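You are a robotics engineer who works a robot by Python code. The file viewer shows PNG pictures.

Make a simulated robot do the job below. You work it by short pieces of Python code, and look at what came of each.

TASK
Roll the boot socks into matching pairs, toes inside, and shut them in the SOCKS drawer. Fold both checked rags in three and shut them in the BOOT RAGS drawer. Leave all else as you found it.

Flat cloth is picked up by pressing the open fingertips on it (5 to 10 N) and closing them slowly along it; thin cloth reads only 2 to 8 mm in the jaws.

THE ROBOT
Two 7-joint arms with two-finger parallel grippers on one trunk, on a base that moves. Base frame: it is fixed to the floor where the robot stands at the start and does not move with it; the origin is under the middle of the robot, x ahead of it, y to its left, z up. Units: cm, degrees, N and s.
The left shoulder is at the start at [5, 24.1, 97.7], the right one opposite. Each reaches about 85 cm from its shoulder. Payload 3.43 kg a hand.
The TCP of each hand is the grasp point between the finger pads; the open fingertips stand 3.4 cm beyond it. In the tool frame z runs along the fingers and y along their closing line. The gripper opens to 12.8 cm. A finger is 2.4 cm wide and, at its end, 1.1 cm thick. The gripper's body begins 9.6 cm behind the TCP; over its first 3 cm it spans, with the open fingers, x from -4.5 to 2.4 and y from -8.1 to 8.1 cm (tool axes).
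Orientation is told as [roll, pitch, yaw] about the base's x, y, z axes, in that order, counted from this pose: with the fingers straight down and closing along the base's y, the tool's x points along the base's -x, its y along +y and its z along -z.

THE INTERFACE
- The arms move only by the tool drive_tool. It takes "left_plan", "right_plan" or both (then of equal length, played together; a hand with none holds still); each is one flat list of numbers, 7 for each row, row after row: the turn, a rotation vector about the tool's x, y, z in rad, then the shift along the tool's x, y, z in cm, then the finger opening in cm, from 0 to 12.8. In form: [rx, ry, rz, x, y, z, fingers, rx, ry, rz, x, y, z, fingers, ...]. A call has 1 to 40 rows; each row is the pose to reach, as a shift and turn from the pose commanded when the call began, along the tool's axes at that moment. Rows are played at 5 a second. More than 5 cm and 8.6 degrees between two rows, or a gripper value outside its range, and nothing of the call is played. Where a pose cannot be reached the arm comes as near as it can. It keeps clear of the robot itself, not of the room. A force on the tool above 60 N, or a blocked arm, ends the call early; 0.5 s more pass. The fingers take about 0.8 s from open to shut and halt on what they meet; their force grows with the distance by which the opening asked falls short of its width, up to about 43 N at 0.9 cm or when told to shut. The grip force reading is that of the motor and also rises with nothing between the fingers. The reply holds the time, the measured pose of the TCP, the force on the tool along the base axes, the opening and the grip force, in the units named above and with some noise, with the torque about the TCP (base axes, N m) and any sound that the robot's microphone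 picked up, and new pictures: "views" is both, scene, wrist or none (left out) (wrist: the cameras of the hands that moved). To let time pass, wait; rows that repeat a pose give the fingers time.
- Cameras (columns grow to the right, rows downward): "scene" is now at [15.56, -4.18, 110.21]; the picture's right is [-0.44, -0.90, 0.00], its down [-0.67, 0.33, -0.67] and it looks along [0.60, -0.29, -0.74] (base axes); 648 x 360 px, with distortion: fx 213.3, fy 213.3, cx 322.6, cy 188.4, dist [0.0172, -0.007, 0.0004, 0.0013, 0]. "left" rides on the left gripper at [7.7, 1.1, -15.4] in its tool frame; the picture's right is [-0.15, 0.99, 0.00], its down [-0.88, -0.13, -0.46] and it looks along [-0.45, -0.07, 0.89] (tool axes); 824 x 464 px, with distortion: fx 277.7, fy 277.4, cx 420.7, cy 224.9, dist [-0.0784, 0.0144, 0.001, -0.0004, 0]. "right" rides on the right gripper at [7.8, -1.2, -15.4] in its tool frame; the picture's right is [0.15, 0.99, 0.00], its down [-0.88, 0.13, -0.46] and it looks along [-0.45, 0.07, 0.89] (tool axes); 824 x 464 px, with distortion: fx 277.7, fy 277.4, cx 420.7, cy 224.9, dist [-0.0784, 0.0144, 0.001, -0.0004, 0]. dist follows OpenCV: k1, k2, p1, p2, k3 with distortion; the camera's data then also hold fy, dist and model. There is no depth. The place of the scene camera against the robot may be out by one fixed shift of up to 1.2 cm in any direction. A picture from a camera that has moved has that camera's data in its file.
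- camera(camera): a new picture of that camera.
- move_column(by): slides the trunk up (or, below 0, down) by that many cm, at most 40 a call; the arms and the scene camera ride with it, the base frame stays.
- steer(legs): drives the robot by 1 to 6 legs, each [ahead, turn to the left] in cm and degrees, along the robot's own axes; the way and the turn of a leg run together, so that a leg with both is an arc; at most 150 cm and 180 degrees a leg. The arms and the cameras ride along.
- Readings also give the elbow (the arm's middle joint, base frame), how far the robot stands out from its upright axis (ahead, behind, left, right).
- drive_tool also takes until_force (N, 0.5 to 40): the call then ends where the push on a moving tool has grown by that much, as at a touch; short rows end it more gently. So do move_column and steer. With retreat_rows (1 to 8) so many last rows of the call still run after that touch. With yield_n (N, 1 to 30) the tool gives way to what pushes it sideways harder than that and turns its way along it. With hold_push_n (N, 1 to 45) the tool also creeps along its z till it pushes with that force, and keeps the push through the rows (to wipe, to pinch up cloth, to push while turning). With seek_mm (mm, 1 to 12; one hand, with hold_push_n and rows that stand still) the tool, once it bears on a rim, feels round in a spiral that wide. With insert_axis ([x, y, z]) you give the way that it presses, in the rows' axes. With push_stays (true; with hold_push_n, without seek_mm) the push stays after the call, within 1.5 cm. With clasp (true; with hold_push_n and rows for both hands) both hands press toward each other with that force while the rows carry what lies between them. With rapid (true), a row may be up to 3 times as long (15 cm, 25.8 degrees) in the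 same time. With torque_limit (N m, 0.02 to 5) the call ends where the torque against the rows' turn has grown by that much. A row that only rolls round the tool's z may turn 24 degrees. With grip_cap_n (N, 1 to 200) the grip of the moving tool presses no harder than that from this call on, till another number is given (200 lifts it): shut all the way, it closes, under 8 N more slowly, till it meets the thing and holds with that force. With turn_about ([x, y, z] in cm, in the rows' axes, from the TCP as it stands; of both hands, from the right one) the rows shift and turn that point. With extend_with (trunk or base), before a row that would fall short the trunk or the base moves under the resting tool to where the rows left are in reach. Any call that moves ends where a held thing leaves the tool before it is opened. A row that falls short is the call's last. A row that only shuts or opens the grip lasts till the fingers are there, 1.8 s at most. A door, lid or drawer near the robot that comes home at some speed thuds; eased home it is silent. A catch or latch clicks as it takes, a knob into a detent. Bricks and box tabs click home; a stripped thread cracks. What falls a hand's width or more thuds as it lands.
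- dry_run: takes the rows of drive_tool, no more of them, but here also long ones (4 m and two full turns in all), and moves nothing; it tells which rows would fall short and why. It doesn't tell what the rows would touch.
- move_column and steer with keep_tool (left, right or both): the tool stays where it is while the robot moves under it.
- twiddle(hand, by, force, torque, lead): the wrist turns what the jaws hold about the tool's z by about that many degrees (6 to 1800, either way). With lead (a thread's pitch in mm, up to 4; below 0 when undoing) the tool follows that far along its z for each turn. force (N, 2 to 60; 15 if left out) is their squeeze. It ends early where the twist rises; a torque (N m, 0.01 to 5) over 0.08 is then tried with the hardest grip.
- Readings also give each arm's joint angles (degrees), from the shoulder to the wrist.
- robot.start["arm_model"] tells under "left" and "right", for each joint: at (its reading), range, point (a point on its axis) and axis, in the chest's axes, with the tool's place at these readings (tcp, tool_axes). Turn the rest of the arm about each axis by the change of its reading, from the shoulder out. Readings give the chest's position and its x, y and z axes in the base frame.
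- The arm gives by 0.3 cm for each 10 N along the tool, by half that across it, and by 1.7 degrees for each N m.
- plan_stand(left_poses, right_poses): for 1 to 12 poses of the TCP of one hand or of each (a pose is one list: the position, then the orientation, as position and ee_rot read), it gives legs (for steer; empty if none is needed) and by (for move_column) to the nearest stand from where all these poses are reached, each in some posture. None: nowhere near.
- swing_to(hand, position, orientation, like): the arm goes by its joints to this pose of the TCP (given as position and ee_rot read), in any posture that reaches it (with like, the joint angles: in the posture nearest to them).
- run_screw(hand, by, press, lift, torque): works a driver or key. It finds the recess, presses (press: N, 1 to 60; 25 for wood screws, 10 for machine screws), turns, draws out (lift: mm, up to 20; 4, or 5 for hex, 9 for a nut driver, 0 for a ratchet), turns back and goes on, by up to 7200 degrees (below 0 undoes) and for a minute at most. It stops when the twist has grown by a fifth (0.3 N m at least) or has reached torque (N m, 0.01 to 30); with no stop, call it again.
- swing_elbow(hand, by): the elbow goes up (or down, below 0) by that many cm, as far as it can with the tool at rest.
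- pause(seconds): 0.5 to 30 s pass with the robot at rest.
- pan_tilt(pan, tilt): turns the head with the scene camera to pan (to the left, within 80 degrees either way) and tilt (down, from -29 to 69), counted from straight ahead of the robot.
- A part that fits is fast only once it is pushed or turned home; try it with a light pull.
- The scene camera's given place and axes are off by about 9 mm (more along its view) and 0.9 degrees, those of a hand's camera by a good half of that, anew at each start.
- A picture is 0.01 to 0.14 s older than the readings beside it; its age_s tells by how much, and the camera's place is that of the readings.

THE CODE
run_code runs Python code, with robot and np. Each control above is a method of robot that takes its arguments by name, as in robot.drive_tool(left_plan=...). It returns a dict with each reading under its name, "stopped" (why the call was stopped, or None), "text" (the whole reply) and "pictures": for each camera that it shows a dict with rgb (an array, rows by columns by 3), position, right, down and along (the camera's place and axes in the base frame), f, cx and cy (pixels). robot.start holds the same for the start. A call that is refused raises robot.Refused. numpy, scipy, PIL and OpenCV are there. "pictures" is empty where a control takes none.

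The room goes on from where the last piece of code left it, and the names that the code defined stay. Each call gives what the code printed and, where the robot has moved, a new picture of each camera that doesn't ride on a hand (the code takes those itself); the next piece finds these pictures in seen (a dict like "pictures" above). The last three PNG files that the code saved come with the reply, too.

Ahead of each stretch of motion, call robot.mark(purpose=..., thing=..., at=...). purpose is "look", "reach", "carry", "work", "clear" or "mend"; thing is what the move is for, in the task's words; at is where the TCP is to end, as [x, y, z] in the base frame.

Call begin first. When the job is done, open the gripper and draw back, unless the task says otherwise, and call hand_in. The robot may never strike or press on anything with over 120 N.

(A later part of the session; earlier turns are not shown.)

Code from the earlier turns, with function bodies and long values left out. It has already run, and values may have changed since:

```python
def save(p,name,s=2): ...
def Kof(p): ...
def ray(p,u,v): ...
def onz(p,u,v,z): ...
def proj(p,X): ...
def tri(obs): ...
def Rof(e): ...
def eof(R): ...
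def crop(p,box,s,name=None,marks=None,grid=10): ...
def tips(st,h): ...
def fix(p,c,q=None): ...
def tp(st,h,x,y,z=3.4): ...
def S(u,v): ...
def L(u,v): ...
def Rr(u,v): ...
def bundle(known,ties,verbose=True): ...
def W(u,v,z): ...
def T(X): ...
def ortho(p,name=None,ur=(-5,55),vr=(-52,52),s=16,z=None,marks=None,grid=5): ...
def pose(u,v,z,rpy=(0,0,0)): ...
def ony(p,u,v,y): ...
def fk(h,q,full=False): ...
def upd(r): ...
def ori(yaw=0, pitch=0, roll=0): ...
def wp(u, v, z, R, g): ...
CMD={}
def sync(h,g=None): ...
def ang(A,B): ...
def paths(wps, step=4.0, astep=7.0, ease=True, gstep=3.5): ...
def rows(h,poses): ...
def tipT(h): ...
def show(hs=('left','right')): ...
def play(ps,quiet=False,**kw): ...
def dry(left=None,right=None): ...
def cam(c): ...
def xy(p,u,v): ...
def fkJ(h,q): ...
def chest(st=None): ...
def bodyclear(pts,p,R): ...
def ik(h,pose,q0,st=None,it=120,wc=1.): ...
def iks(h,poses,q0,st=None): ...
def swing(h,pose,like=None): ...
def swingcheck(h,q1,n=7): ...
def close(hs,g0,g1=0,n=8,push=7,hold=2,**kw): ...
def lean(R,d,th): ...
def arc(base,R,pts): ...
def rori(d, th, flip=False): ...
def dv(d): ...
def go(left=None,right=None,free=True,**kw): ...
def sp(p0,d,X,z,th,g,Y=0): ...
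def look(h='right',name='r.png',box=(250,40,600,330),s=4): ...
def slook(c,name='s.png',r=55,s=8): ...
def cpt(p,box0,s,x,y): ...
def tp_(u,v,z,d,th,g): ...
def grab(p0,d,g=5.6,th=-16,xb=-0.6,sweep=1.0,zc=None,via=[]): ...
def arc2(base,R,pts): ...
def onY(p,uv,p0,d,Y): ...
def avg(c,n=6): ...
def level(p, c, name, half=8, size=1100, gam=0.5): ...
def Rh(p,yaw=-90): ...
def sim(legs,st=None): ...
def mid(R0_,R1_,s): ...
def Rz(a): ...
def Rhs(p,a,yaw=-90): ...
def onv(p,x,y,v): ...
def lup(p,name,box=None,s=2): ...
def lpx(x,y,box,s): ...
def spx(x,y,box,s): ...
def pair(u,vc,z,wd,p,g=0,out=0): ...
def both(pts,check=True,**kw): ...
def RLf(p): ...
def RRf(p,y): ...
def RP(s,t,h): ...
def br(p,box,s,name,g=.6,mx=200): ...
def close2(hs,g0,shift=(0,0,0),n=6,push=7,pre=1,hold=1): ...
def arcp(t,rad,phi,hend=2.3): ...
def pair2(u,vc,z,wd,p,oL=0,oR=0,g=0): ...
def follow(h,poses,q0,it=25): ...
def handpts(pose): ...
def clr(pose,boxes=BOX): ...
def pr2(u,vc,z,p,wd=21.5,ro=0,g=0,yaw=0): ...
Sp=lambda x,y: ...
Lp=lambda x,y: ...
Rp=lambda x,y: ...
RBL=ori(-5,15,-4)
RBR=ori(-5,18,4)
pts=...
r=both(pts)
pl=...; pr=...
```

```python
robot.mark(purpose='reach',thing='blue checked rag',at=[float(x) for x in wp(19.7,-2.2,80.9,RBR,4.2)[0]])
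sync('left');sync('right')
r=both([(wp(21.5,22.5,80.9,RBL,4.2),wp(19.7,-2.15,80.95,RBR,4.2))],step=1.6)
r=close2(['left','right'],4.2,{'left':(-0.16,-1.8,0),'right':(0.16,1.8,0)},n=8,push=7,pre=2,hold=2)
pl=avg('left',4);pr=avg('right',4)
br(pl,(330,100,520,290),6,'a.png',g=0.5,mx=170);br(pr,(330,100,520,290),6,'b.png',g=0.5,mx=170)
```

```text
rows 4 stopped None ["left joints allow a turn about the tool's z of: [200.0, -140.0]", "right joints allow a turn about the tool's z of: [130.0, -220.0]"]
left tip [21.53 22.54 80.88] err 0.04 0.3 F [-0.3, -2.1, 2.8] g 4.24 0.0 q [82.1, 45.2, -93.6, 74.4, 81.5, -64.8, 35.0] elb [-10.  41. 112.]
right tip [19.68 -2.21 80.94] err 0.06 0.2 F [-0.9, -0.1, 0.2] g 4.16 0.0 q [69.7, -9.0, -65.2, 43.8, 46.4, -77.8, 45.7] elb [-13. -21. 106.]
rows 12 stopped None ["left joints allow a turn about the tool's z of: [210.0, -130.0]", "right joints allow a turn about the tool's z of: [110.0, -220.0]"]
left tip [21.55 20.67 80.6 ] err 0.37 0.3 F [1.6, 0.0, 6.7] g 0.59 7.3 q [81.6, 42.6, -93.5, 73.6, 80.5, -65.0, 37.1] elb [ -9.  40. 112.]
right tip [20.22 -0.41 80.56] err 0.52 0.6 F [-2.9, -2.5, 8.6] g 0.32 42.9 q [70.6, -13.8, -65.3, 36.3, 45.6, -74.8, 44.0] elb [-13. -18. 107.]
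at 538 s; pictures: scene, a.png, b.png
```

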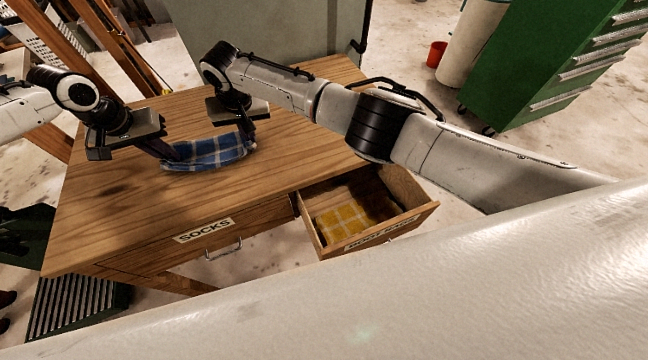

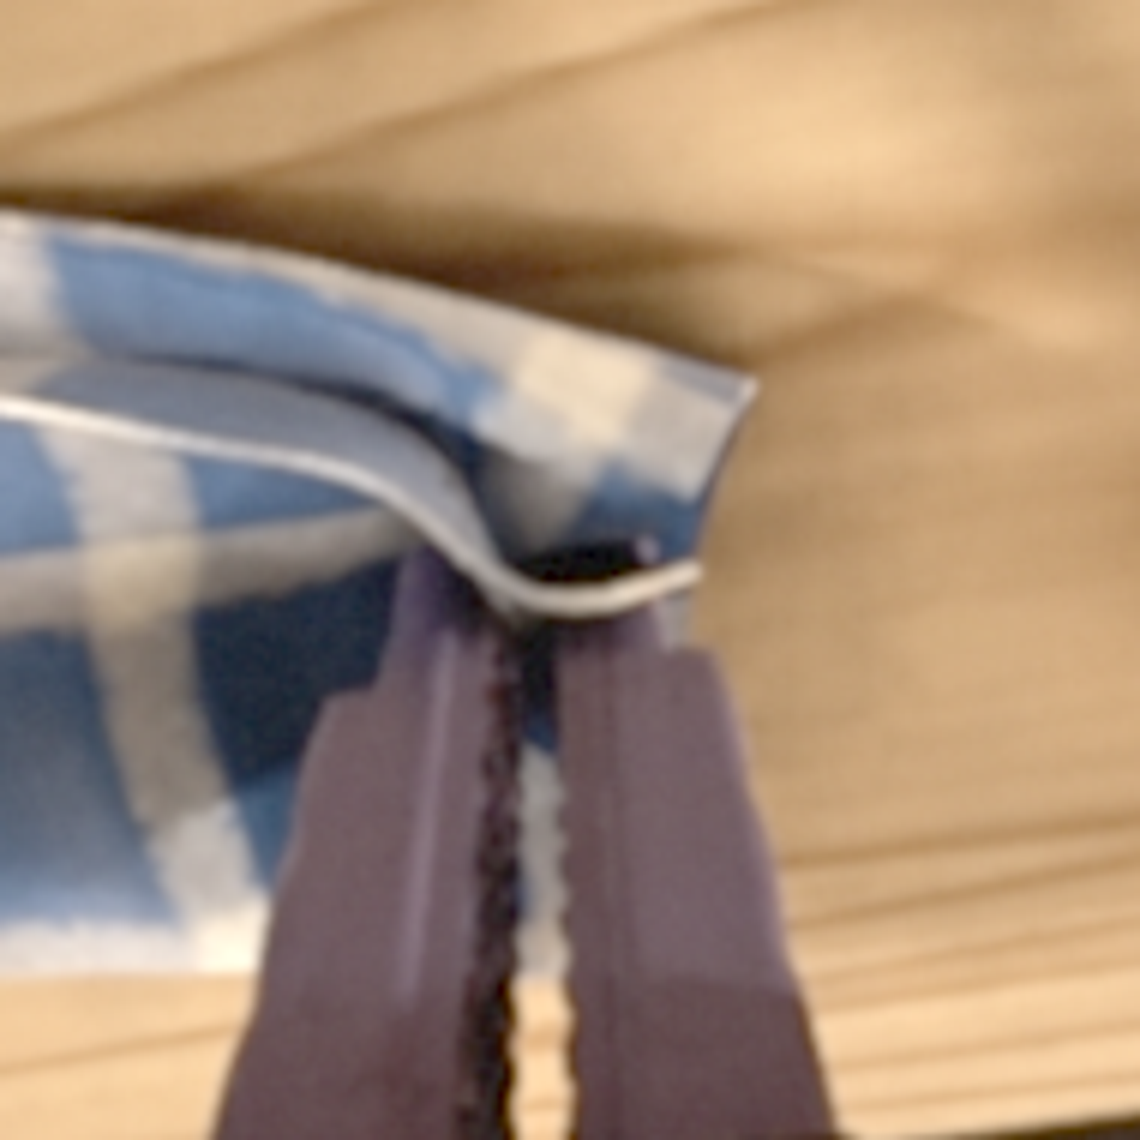

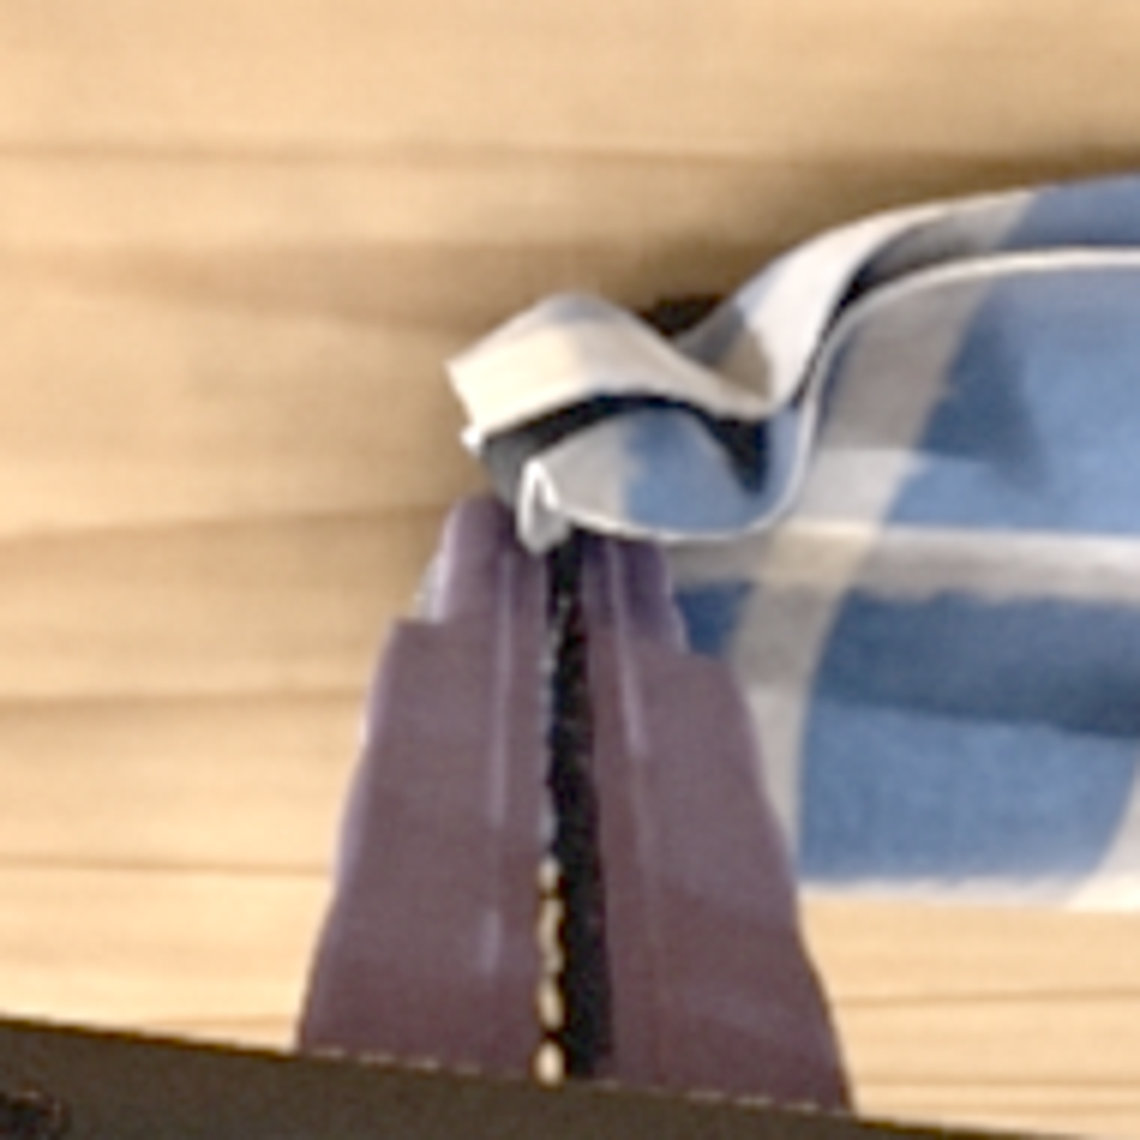

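```python
robot.mark(purpose='carry',thing='blue checked rag',at=[float(x) for x in wp(19.7,-0.4,85.5,RBR,0)[0]])
r=play({h:[(CMD[h][0],CMD[h][1],0)] for h in('left','right')},grip_cap_n=200)
r=both([(wp(21.3,20.7,85.5,RBL,0),wp(19.6,-0.45,85.5,RBR,0))],step=1.4)
pl=avg('left',4);pr=avg('right',4);p=avg('scene',4)
br(pl,(130,100,520,290),4,'a.png',g=0.5,mx=170);br(pr,(330,100,720,290),4,'b.png',g=0.5,mx=170);br(p,(130,100,280,200),8,'c.png',g=0.5)
```

```text
rows 1 stopped None ["left joints allow a turn about the tool's z of: [210.0, -130.0]", "right joints allow a turn about the tool's z of: [110.0, -220.0]"]
left tip [21.56 20.67 80.59] err 0.01 0.0 F [1.4, 0.0, 6.8] g 0.59 6.4 q [81.6, 42.6, -93.5, 73.6, 80.5, -65.0, 37.1] elb [ -9.  40. 112.]
right tip [20.22 -0.4  80.56] err 0.01 0.0 F [-2.8, -2.4, 8.0] g 0.32 42.7 q [70.6, -13.8, -65.2, 36.3, 45.6, -74.8, 44.0] elb [-13. -18. 107.]
rows 6 stopped None ["left joints allow a turn about the tool's z of: [210.0, -130.0]", "right joints allow a turn about the tool's z of: [130.0, -220.0]"]
left tip [21.32 20.68 85.07] err 0.43 0.3 F [-0.9, -2.3, 1.2] g 0.54 4.4 q [85.4, 44.2, -91.0, 76.2, 82.3, -70.6, 37.0] elb [-10.  41. 114.]
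right tip [19.64 -0.42 84.99] err 0.51 0.4 F [0.1, 0.5, -0.5] g 0.32 42.8 q [73.4, -11.8, -62.9, 42.7, 46.7, -81.8, 46.0] elb [-13. -20. 108.]
at 540 s; pictures: scene, a.png, b.png, c.png
```

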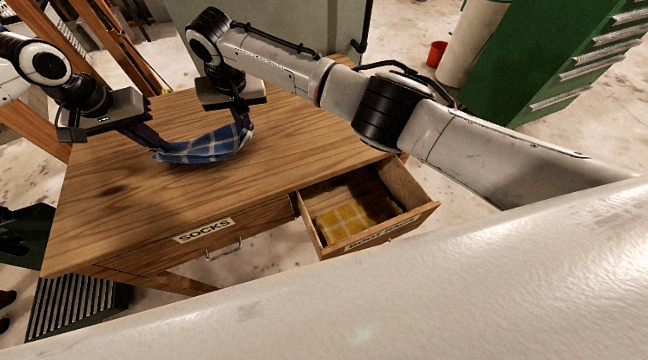

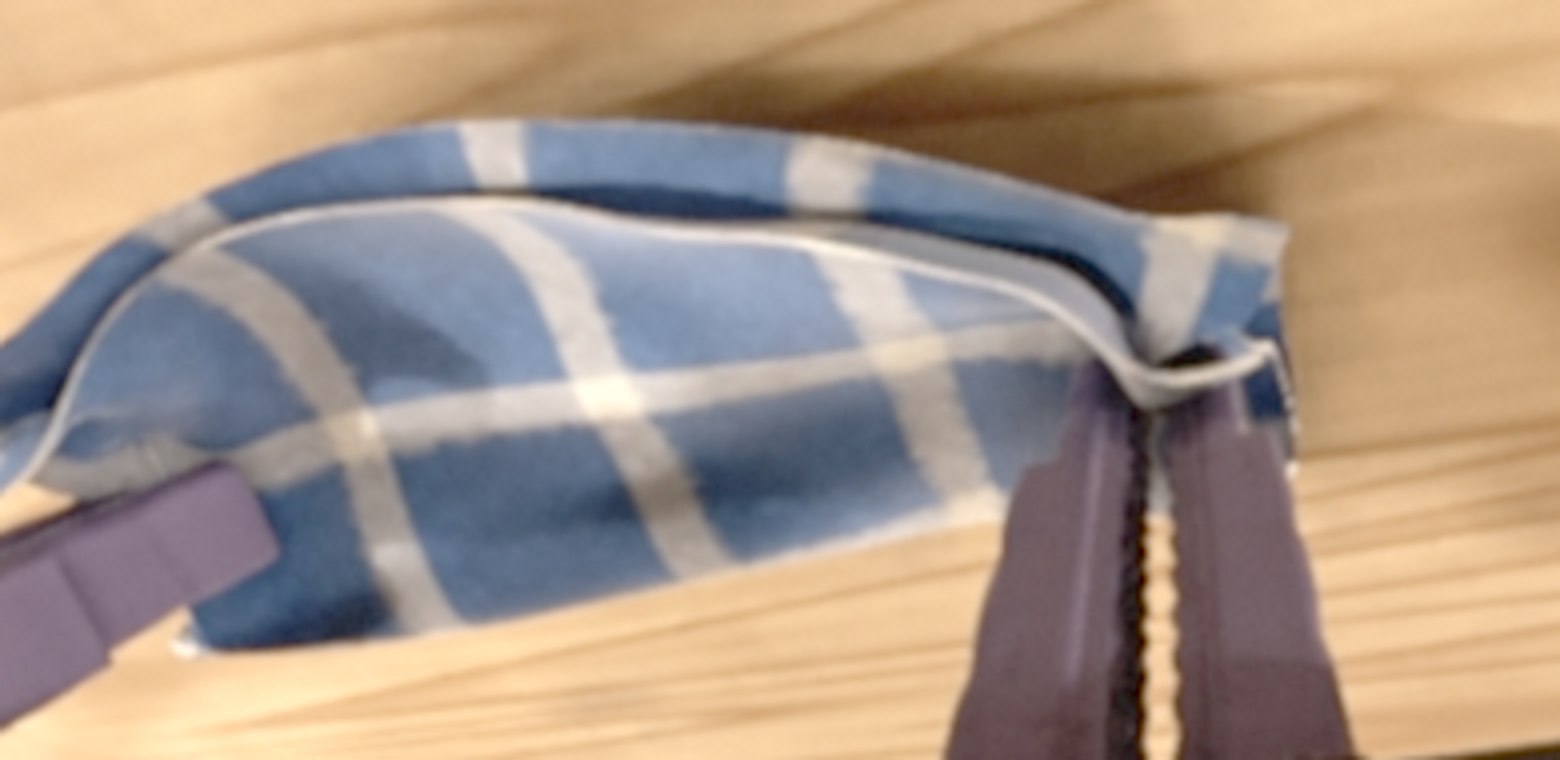

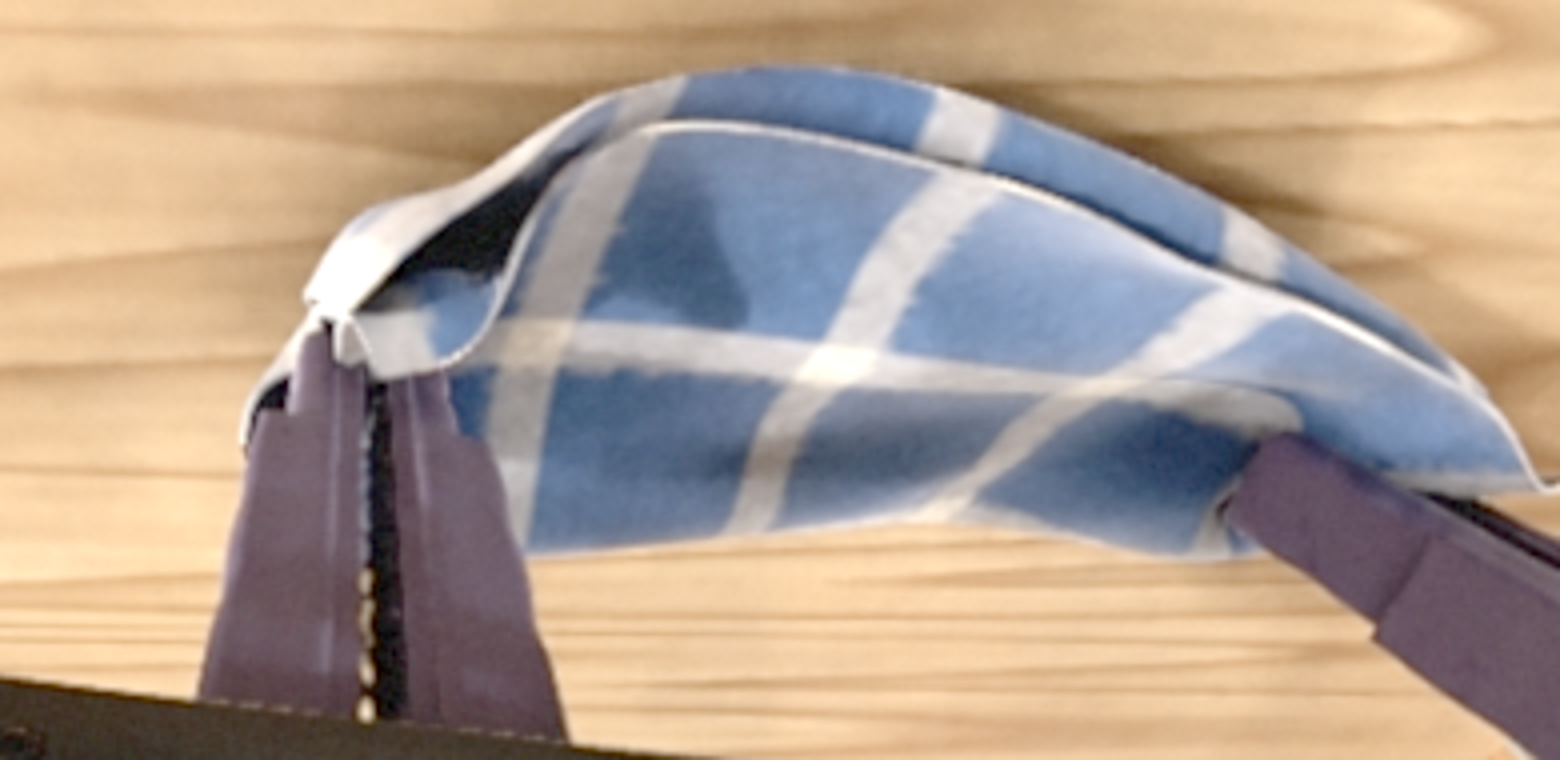

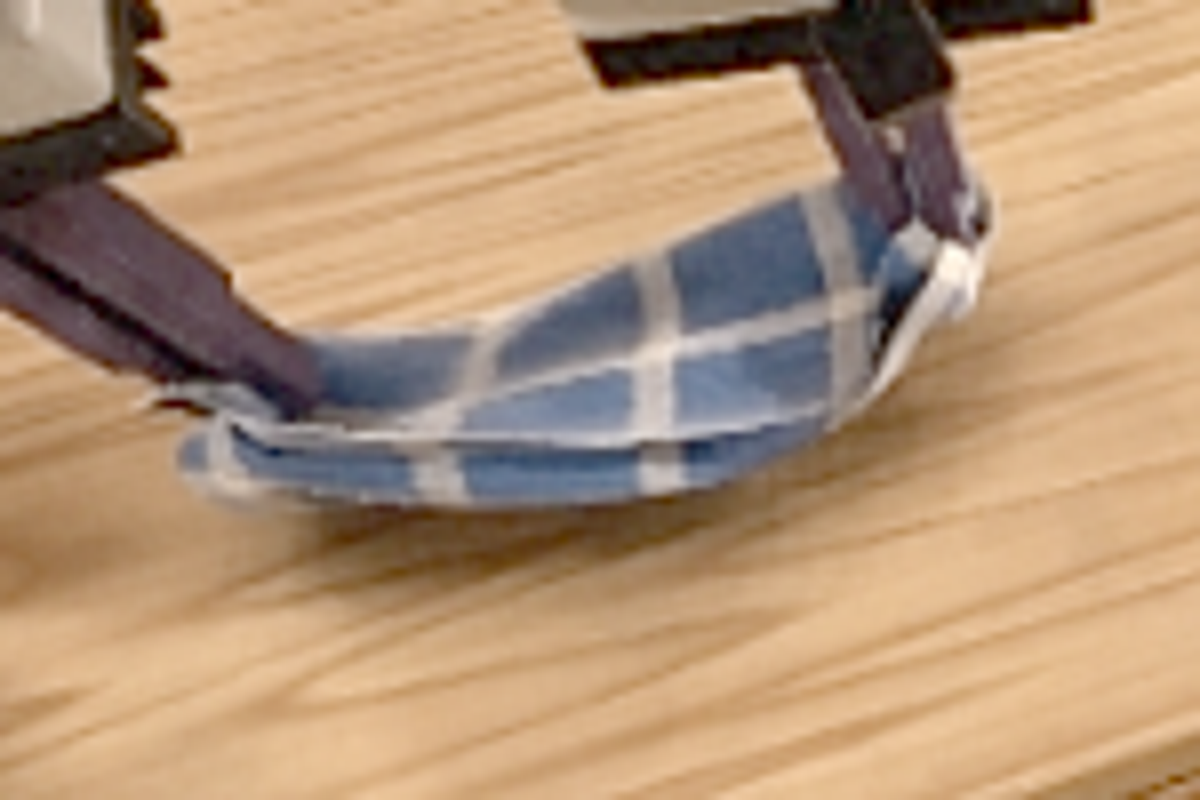

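```python
sync('left',0);sync('right',0)
r=both([(wp(20.8,20.8,86.6,RBL,0),wp(19.0,-0.5,86.6,RBR,0))],step=0.5,grip_cap_n=30)
for i in range(3):
    q=robot.camera(camera='left');print(q.get('left_grip_width'),q.get('left_grasp_force'))
print(r['text'])
```

```text
rows 5 stopped None ["left joints allow a turn about the tool's z of: [210.0, -130.0]", "right joints allow a turn about the tool's z of: [130.0, -220.0]"]
left tip [20.77 20.84 86.61] err 0.05 0.4 F [-1.4, -1.9, 2.0] g 0.41 27.2 q [86.7, 45.6, -90.5, 78.8, 82.3, -72.4, 37.7] elb [-10.  42. 114.]
right tip [18.97 -0.49 86.55] err 0.05 0.5 F [1.1, 0.9, -1.2] g 0.35 26.5 q [73.7, -10.3, -62.3, 47.0, 46.9, -84.9, 47.6] elb [-13. -20. 108.]
None None
None None
None None
clock: 541.1
left_position: [72.6, -7.63, 89.89]
left_ee_rot: [-4.0, -15.0, -20.1]
left_contact_force: [-1.4, -1.9, 2.0]
left_wrist_torque: [0.4, -0.29, 0.14]
left_grip_width: 0.41
left_grasp_force: 27.2
left_joint angles: [86.7, 45.6, -90.5, 78.8, 82.3, -72.4, 37.7]
left_elbow: [49.6, 20.1, 114.4]
right_position: [64.76, -28.04, 89.78]
right_ee_rot: [4.4, -17.5, -22.3]
right_contact_force: [1.1, 0.9, -1.2]
right_wrist_torque: [0.23, 0.11, 0.0]
right_grip_width: 0.35
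right_grasp_force: 26.5
right_joint angles: [73.7, -10.3, -62.3, 47.0, 46.9, -84.9, 47.6]
right_elbow: [30.1, -38.7, 108.1]
left joints allow a turn about the tool's z of: [210.0, -130.0]
right joints allow a turn about the tool's z of: [130.0, -220.0]
trunk travel left (down, up): [-32.8, 7.3]
robot x, y, heading: [5.72, -9.1, -23.9]
stands out: [64.0, 28.0, 51.0, 30.0]
chest position: [5.68, -9.44, 115.71]
chest axes: [[0.9137, -0.4063, -0.0001], [0.4063, 0.9137, 0.0], [0.0001, 0.0, 1.0]]
head pan, tilt: [-16.1, 57.9]
at 541 s; pictures: scene
```

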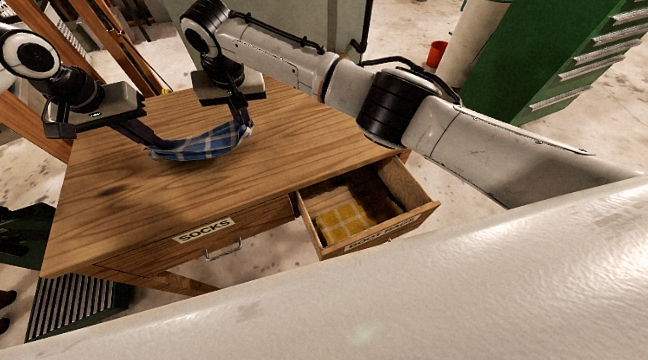

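```python
pts=[pr2(14,1,90.5,15,21.7,3,0,-4),pr2(1,-17,91,13,21.9,1.5,0,-1.5),pr2(-6.3,-23.8,87,11,21.9),pr2(-7.2,-24.1,73,9,21.9)]
robot.mark(purpose='carry',thing='blue checked rag',at=[float(x) for x in pr2(-7.6,-24.1,64,8)[1][0]])
r=both(pts,step=3.2)
pl=avg('left',6);pr=avg('right',6);p=avg('scene',4)
br(pl,(130,70,560,310),4,'a.png',g=0.45,mx=170);br(pr,(300,70,730,310),4,'b.png',g=0.45,mx=170);br(p,(290,150,440,270),8,'c.png',g=0.5)
```

```text
rows 20 stopped None ["left joints allow a turn about the tool's z of: [280.0, -100.0]", "right joints allow a turn about the tool's z of: [190.0, -210.0]"]
left tip [ -7.44 -13.08  73.01] err 0.24 0.3 F [-0.5, -4.8, 0.7] g 0.41 27.6 q [76.2, -5.1, -105.7, 86.2, 67.9, -77.2, 105.1] elb [ -7.  15. 108.]
right tip [ -7.31 -34.96  72.98] err 0.14 0.1 F [1.3, 2.1, 0.8] g 0.35 26.1 q [35.5, 62.8, -55.9, 113.6, 57.7, -77.0, 37.6] elb [-36. -51. 104.]
at 546 s; pictures: scene, a.png, b.png, c.png
```

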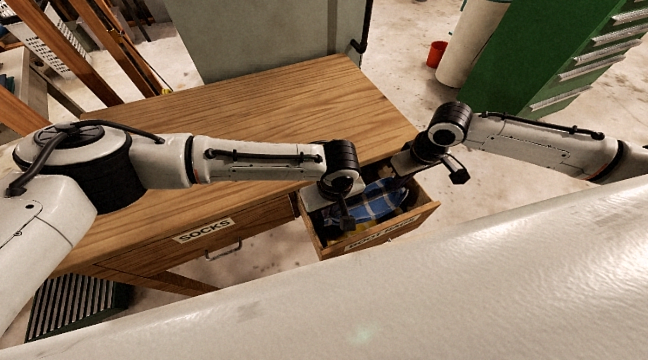

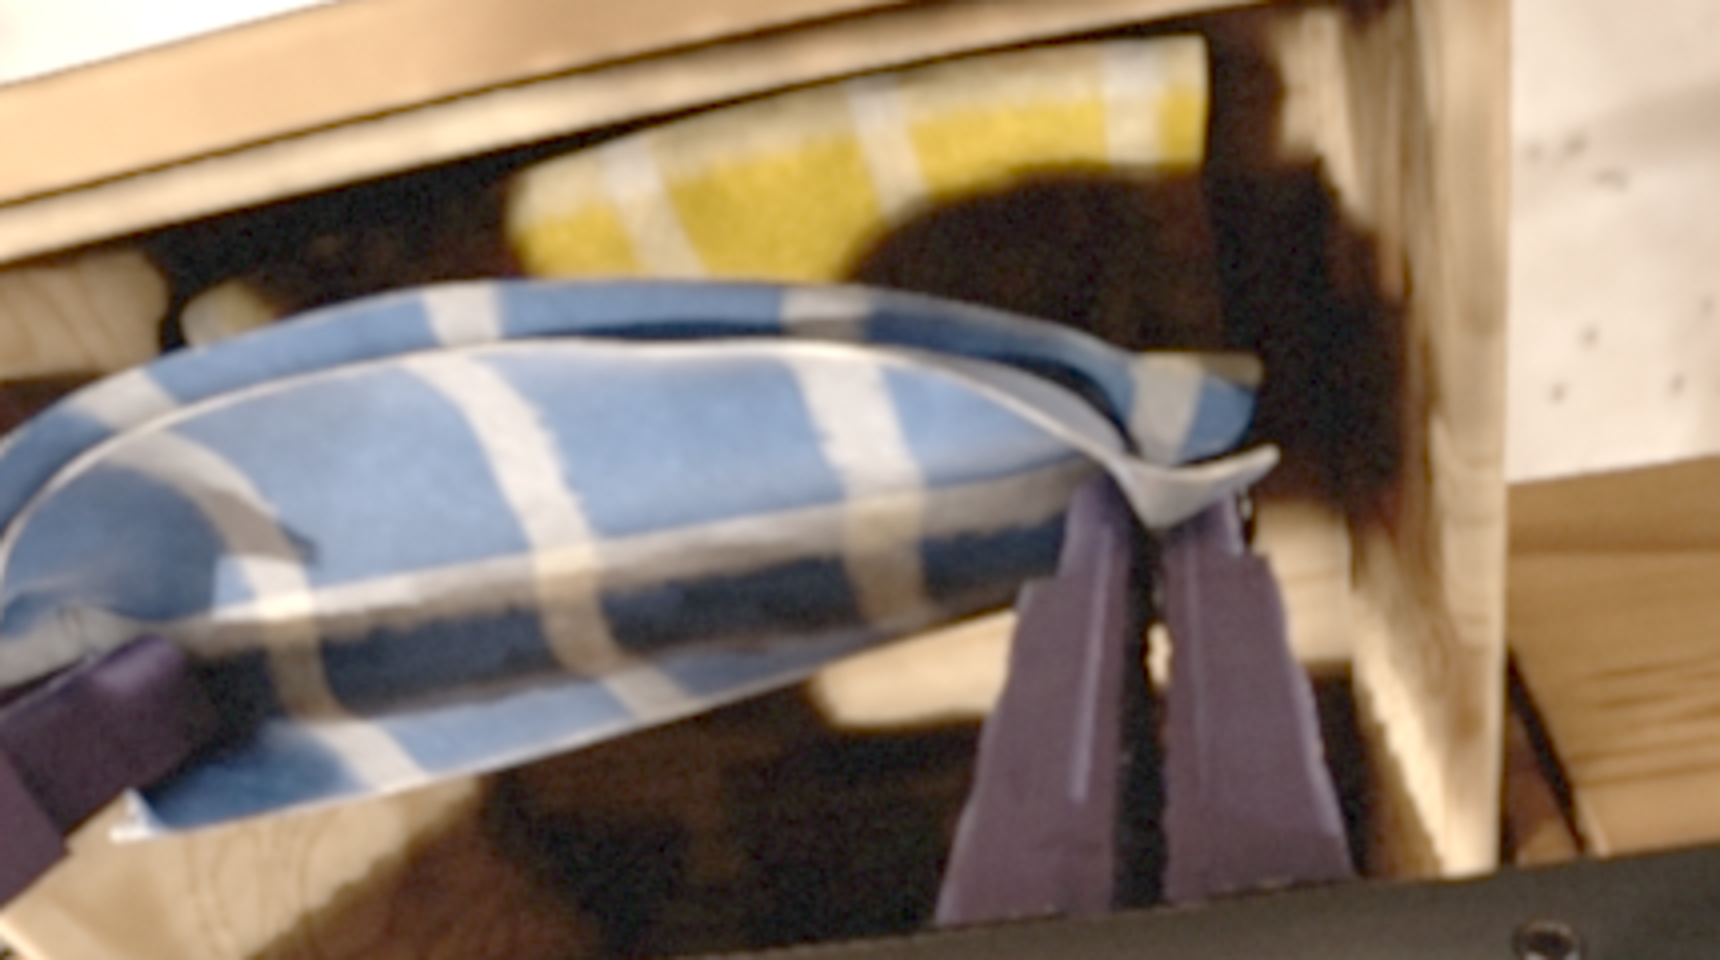

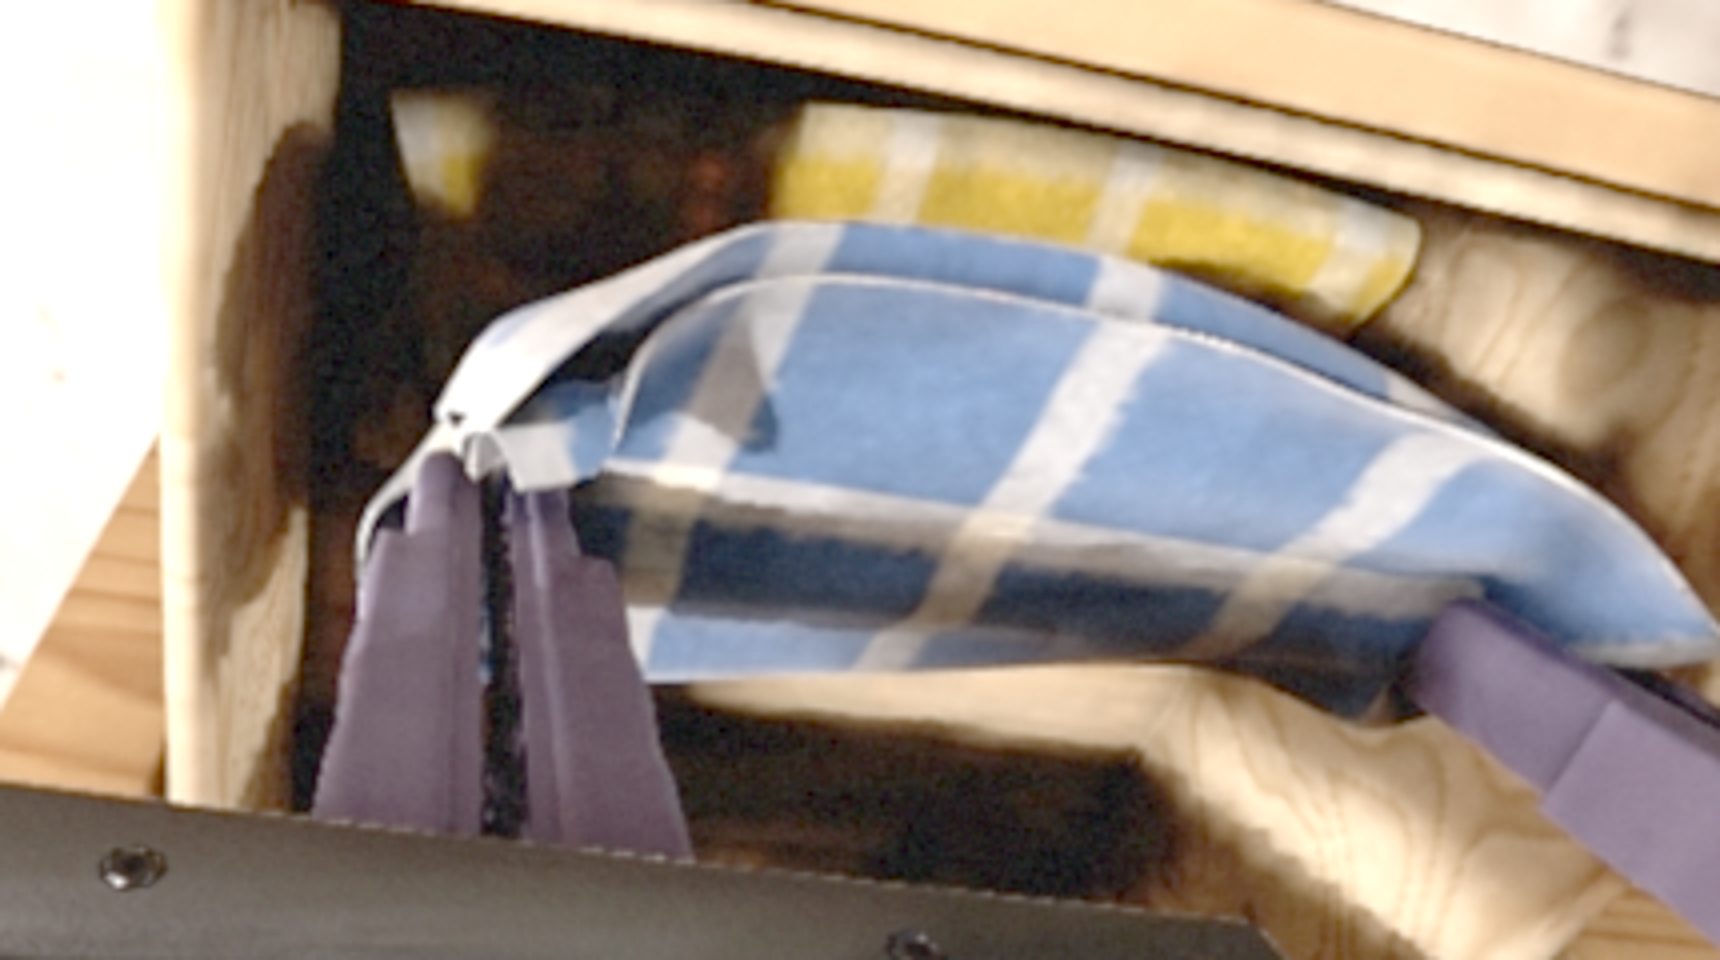

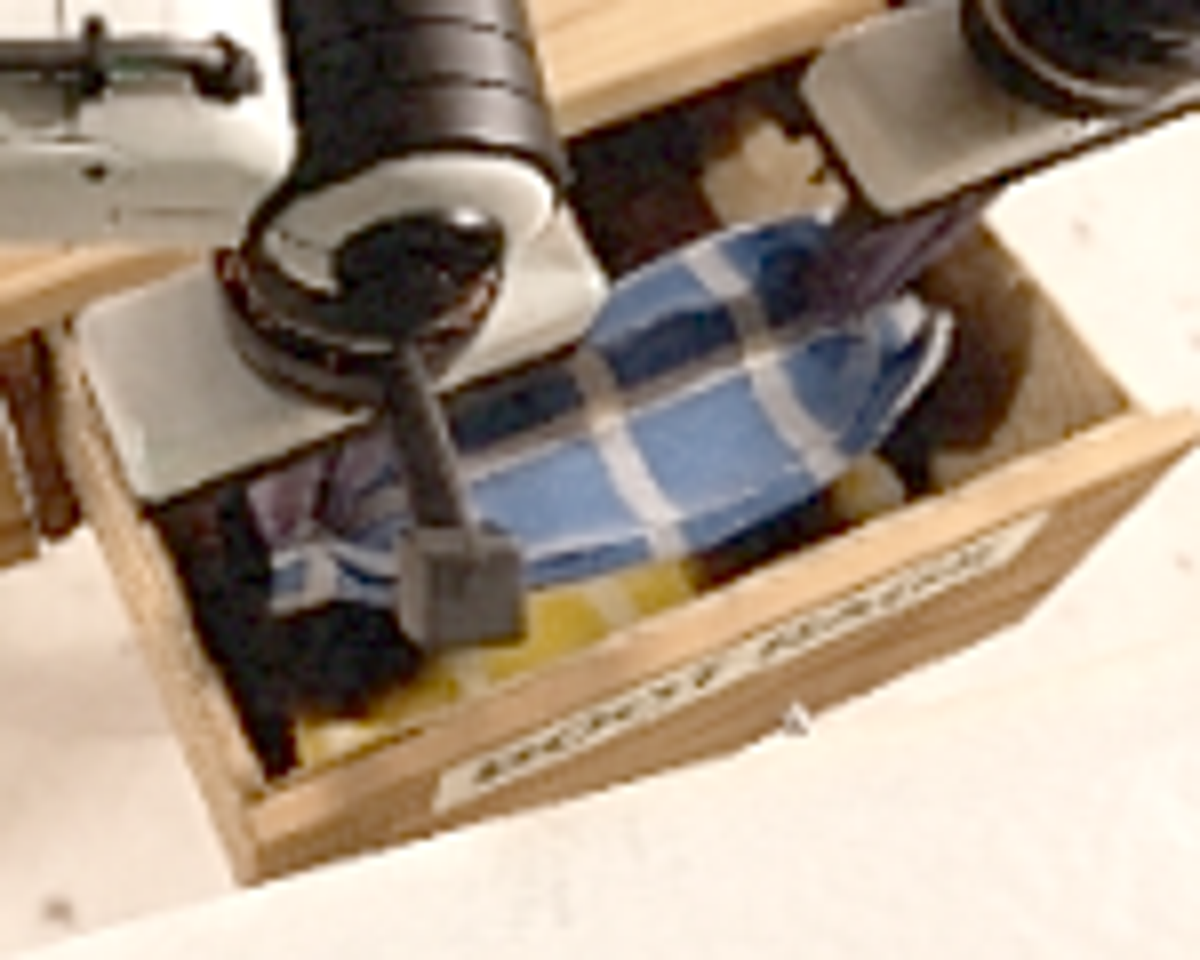

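```python
Lp=lambda x,y:(pl,130+x/4-.37,70+y/4-.37)
Rp=lambda x,y:(pr,300+x/4-.37,70+y/4-.37)
for n_,ob in [('near fold c',[Lp(462,285),Rp(1130,258)]),('flap edge c',[Lp(440,352),Rp(1125,320)]),('mid c',[Lp(565,570),Rp(990,525)]),('far c',[Lp(665,715),Rp(880,672)]),('near fold r',[Lp(105,378),Rp(810,224)]),('far r',[Lp(395,785),Rp(625,682)]),('near l',[Lp(825,288),Rp(1410,385)]),('far l',[Lp(895,628),Rp(1210,660)])]:
    X,e=tri(ob);print(n_,T(X).round(1),e)
```

```text
near fold c [-13.7 -24.3  71.8] [0.02, 0.02]
flap edge c [-12.9 -24.5  72.9] [0.0, 0.0]
mid c [ -8.2 -24.9  72.2] [0.09, 0.09]
far c [ -3.4 -25.2  71.1] [0.07, 0.07]
near fold r [-13.7 -30.6  73.1] [0.04, 0.04]
far r [ -3.4 -31.4  72.5] [0.03, 0.03]
near l [-12.6 -17.9  72.2] [0.02, 0.02]
far l [ -5.8 -18.7  72.5] [0.1, 0.1]
at 546 s; pictures: none, as the robot has not moved
```

```python
robot.mark(purpose='carry',thing='blue checked rag',at=[float(x) for x in pr2(-7.2,-24.1,63.7,8)[1][0]])
r=both([pr2(-7.0,-24.1,63.7,8,21.9)],step=1.8,until_force=7)
pl=avg('left',8);pr=avg('right',8)
br(pl,(130,70,560,310),4,'a.png',g=0.45,mx=150);br(pr,(300,70,730,310),4,'b.png',g=0.45,mx=150)
```

```text
rows 7 stopped None ["left joints allow a turn about the tool's z of: [270.0, -100.0]", "right joints allow a turn about the tool's z of: [190.0, -220.0]"]
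left tip [ -7.21 -13.05  63.62] err 0.24 0.3 F [0.1, -5.4, 1.5] g 0.41 27.3 q [65.9, -8.0, -111.7, 72.7, 62.4, -68.2, 100.4] elb [ -9.  14. 103.]
right tip [ -7.13 -34.95  63.7 ] err 0.15 0.3 F [-0.2, 3.9, 1.2] g 0.35 26.2 q [29.9, 55.2, -59.9, 100.1, 50.7, -67.5, 34.3] elb [-36. -49. 100.]
at 550 s; pictures: scene, a.png, b.png
```

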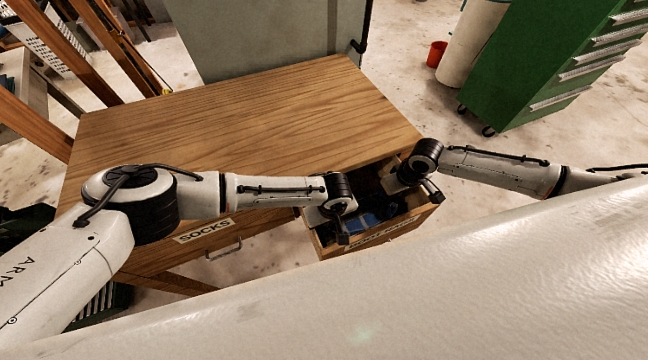

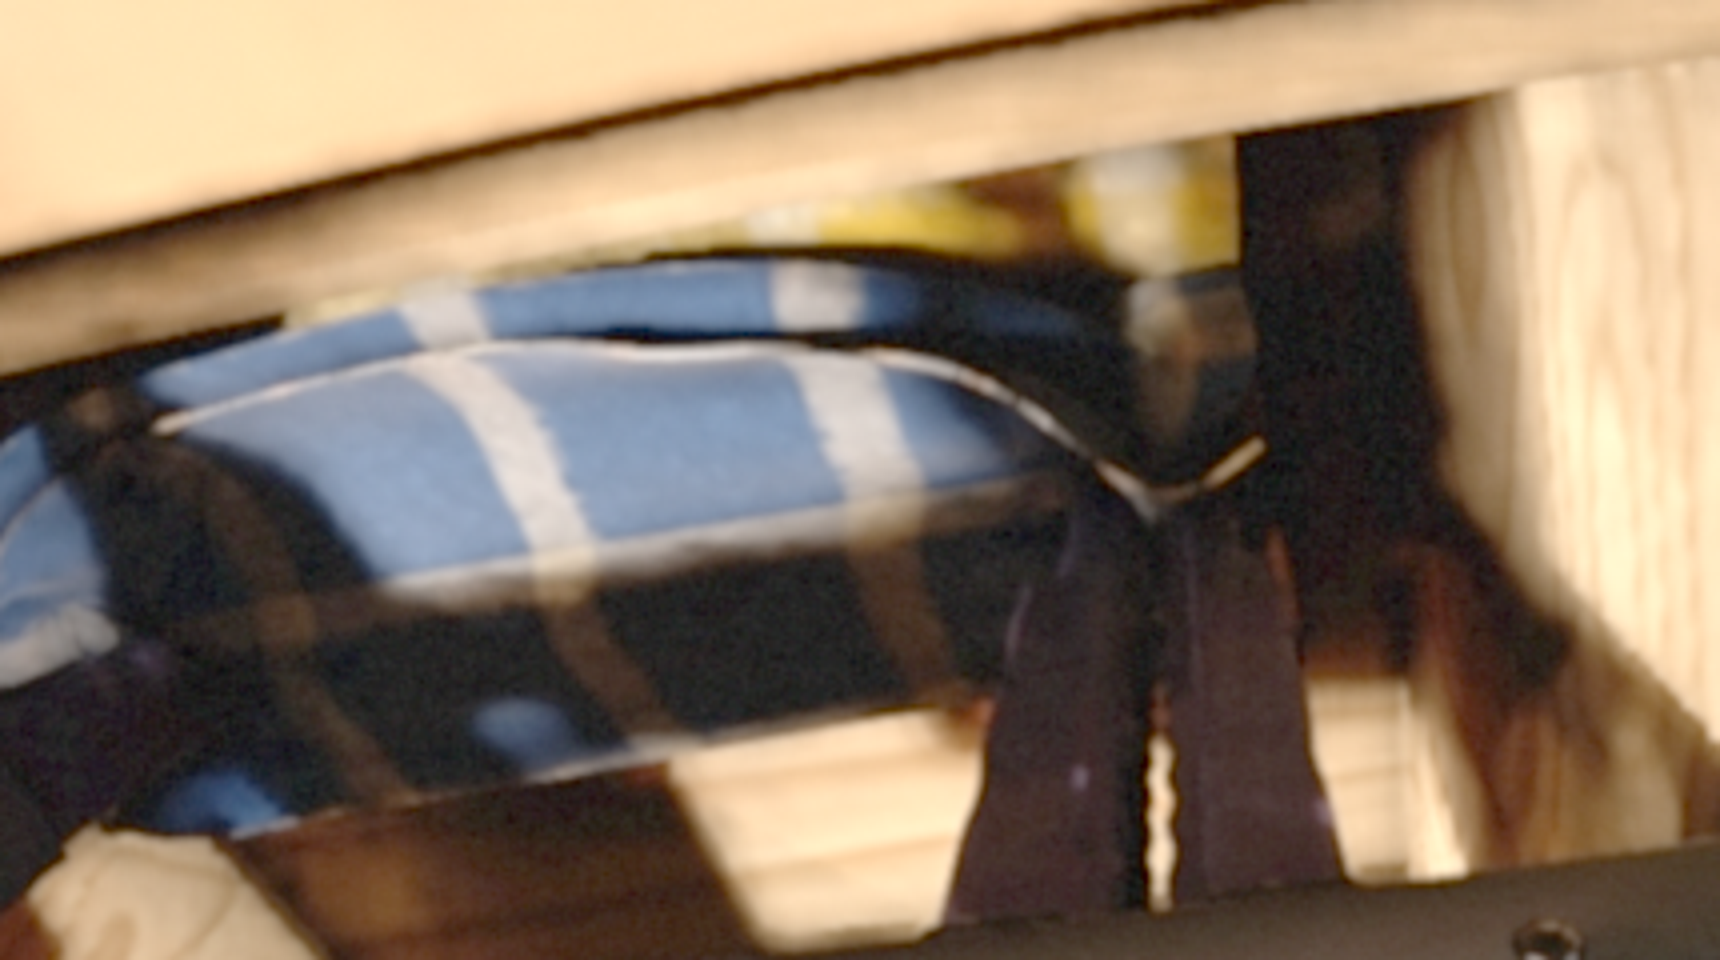

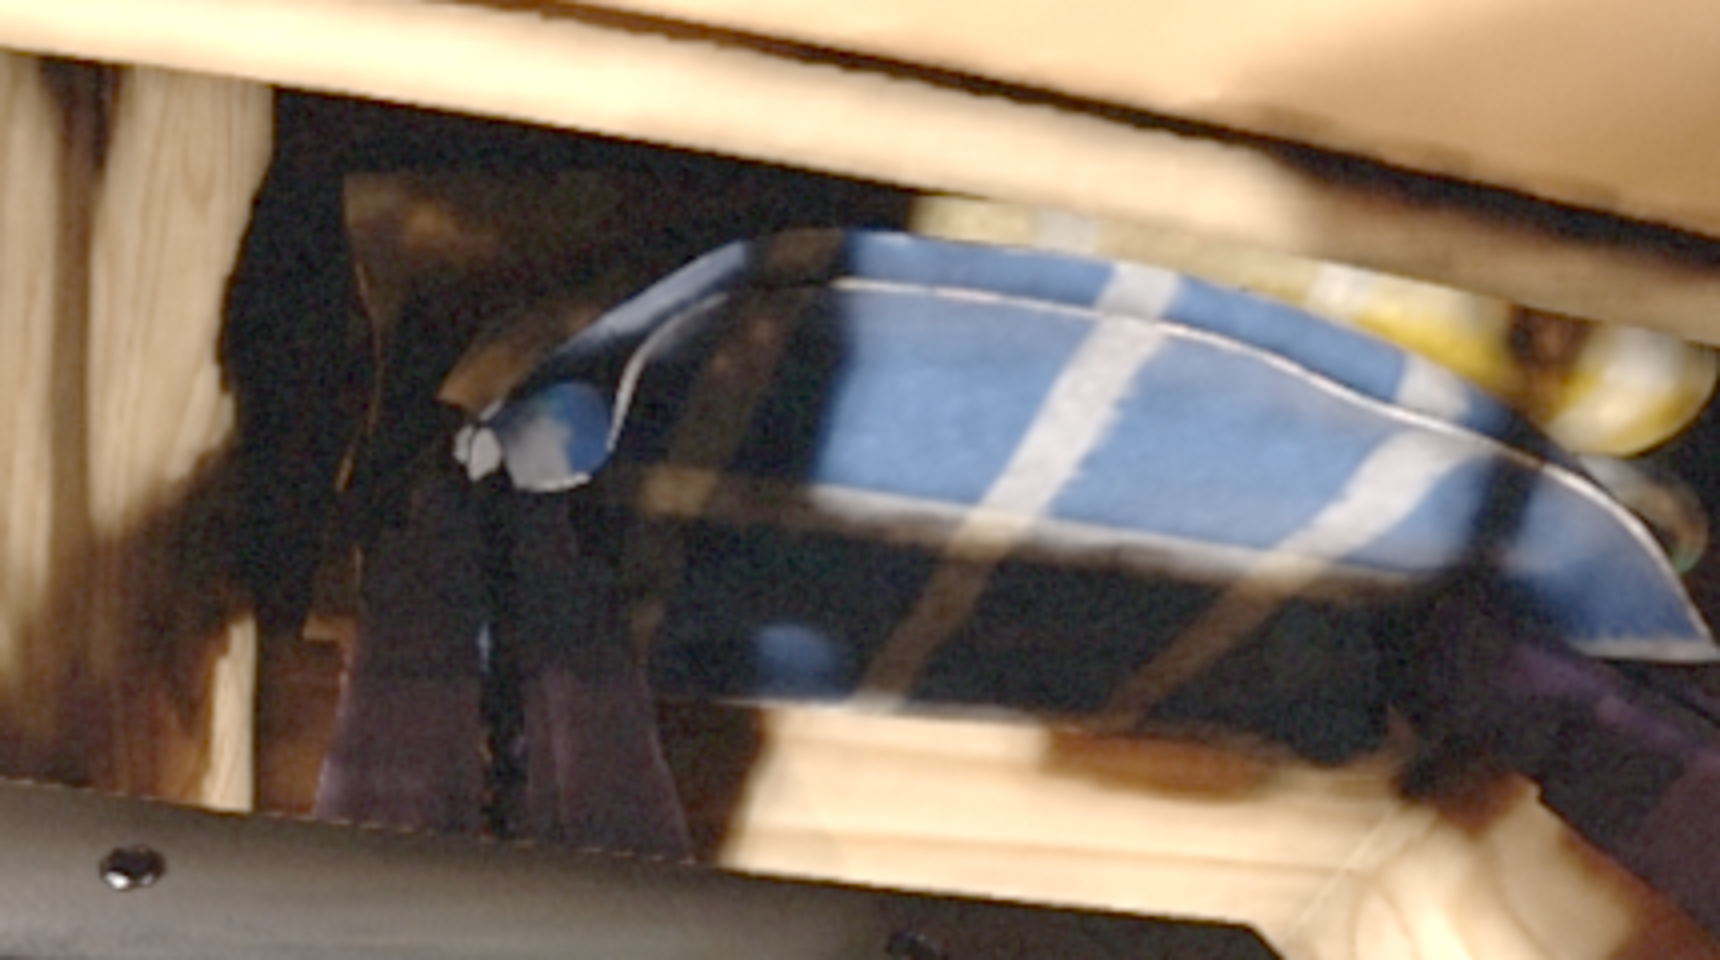

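```python
robot.mark(purpose='clear',thing='blue checked rag',at=[float(x) for x in pr2(-6,-24.1,80,8)[1][0]])
r=play({h:[(CMD[h][0],CMD[h][1],4.2)] for h in('left','right')},quiet=True,grip_cap_n=200)
r=both([pr2(-6.7,-24.1,69,8,21.9,0,4.2),pr2(-6.0,-24.1,80,8,21.9,0,4.0)],step=3.2)
pl=avg('left',8);pr=avg('right',8)
br(pl,(190,50,510,270),5,'a.png',g=0.45,mx=150);br(pr,(350,50,670,270),5,'b.png',g=0.45,mx=150)
p=avg('scene',6);br(p,(290,150,440,270),8,'c.png',g=0.45,mx=150)
```

```text
rows 7 stopped None ["left joints allow a turn about the tool's z of: [270.0, -70.0]", "right joints allow a turn about the tool's z of: [150.0, -210.0]"]
left tip [ -6.2  -12.98  79.97] err 0.27 0.3 F [0.8, -1.0, 0.9] g 3.89 0.1 q [83.8, -3.1, -100.0, 89.6, 75.8, -82.0, 102.9] elb [ -6.  16. 112.]
right tip [ -6.15 -35.04  80.  ] err 0.14 0.3 F [0.5, 0.2, 0.4] g 3.94 0.0 q [42.6, 62.4, -50.4, 115.9, 65.3, -88.8, 37.1] elb [-35. -52. 105.]
at 553 s; pictures: scene, a.png, b.png, c.png
```

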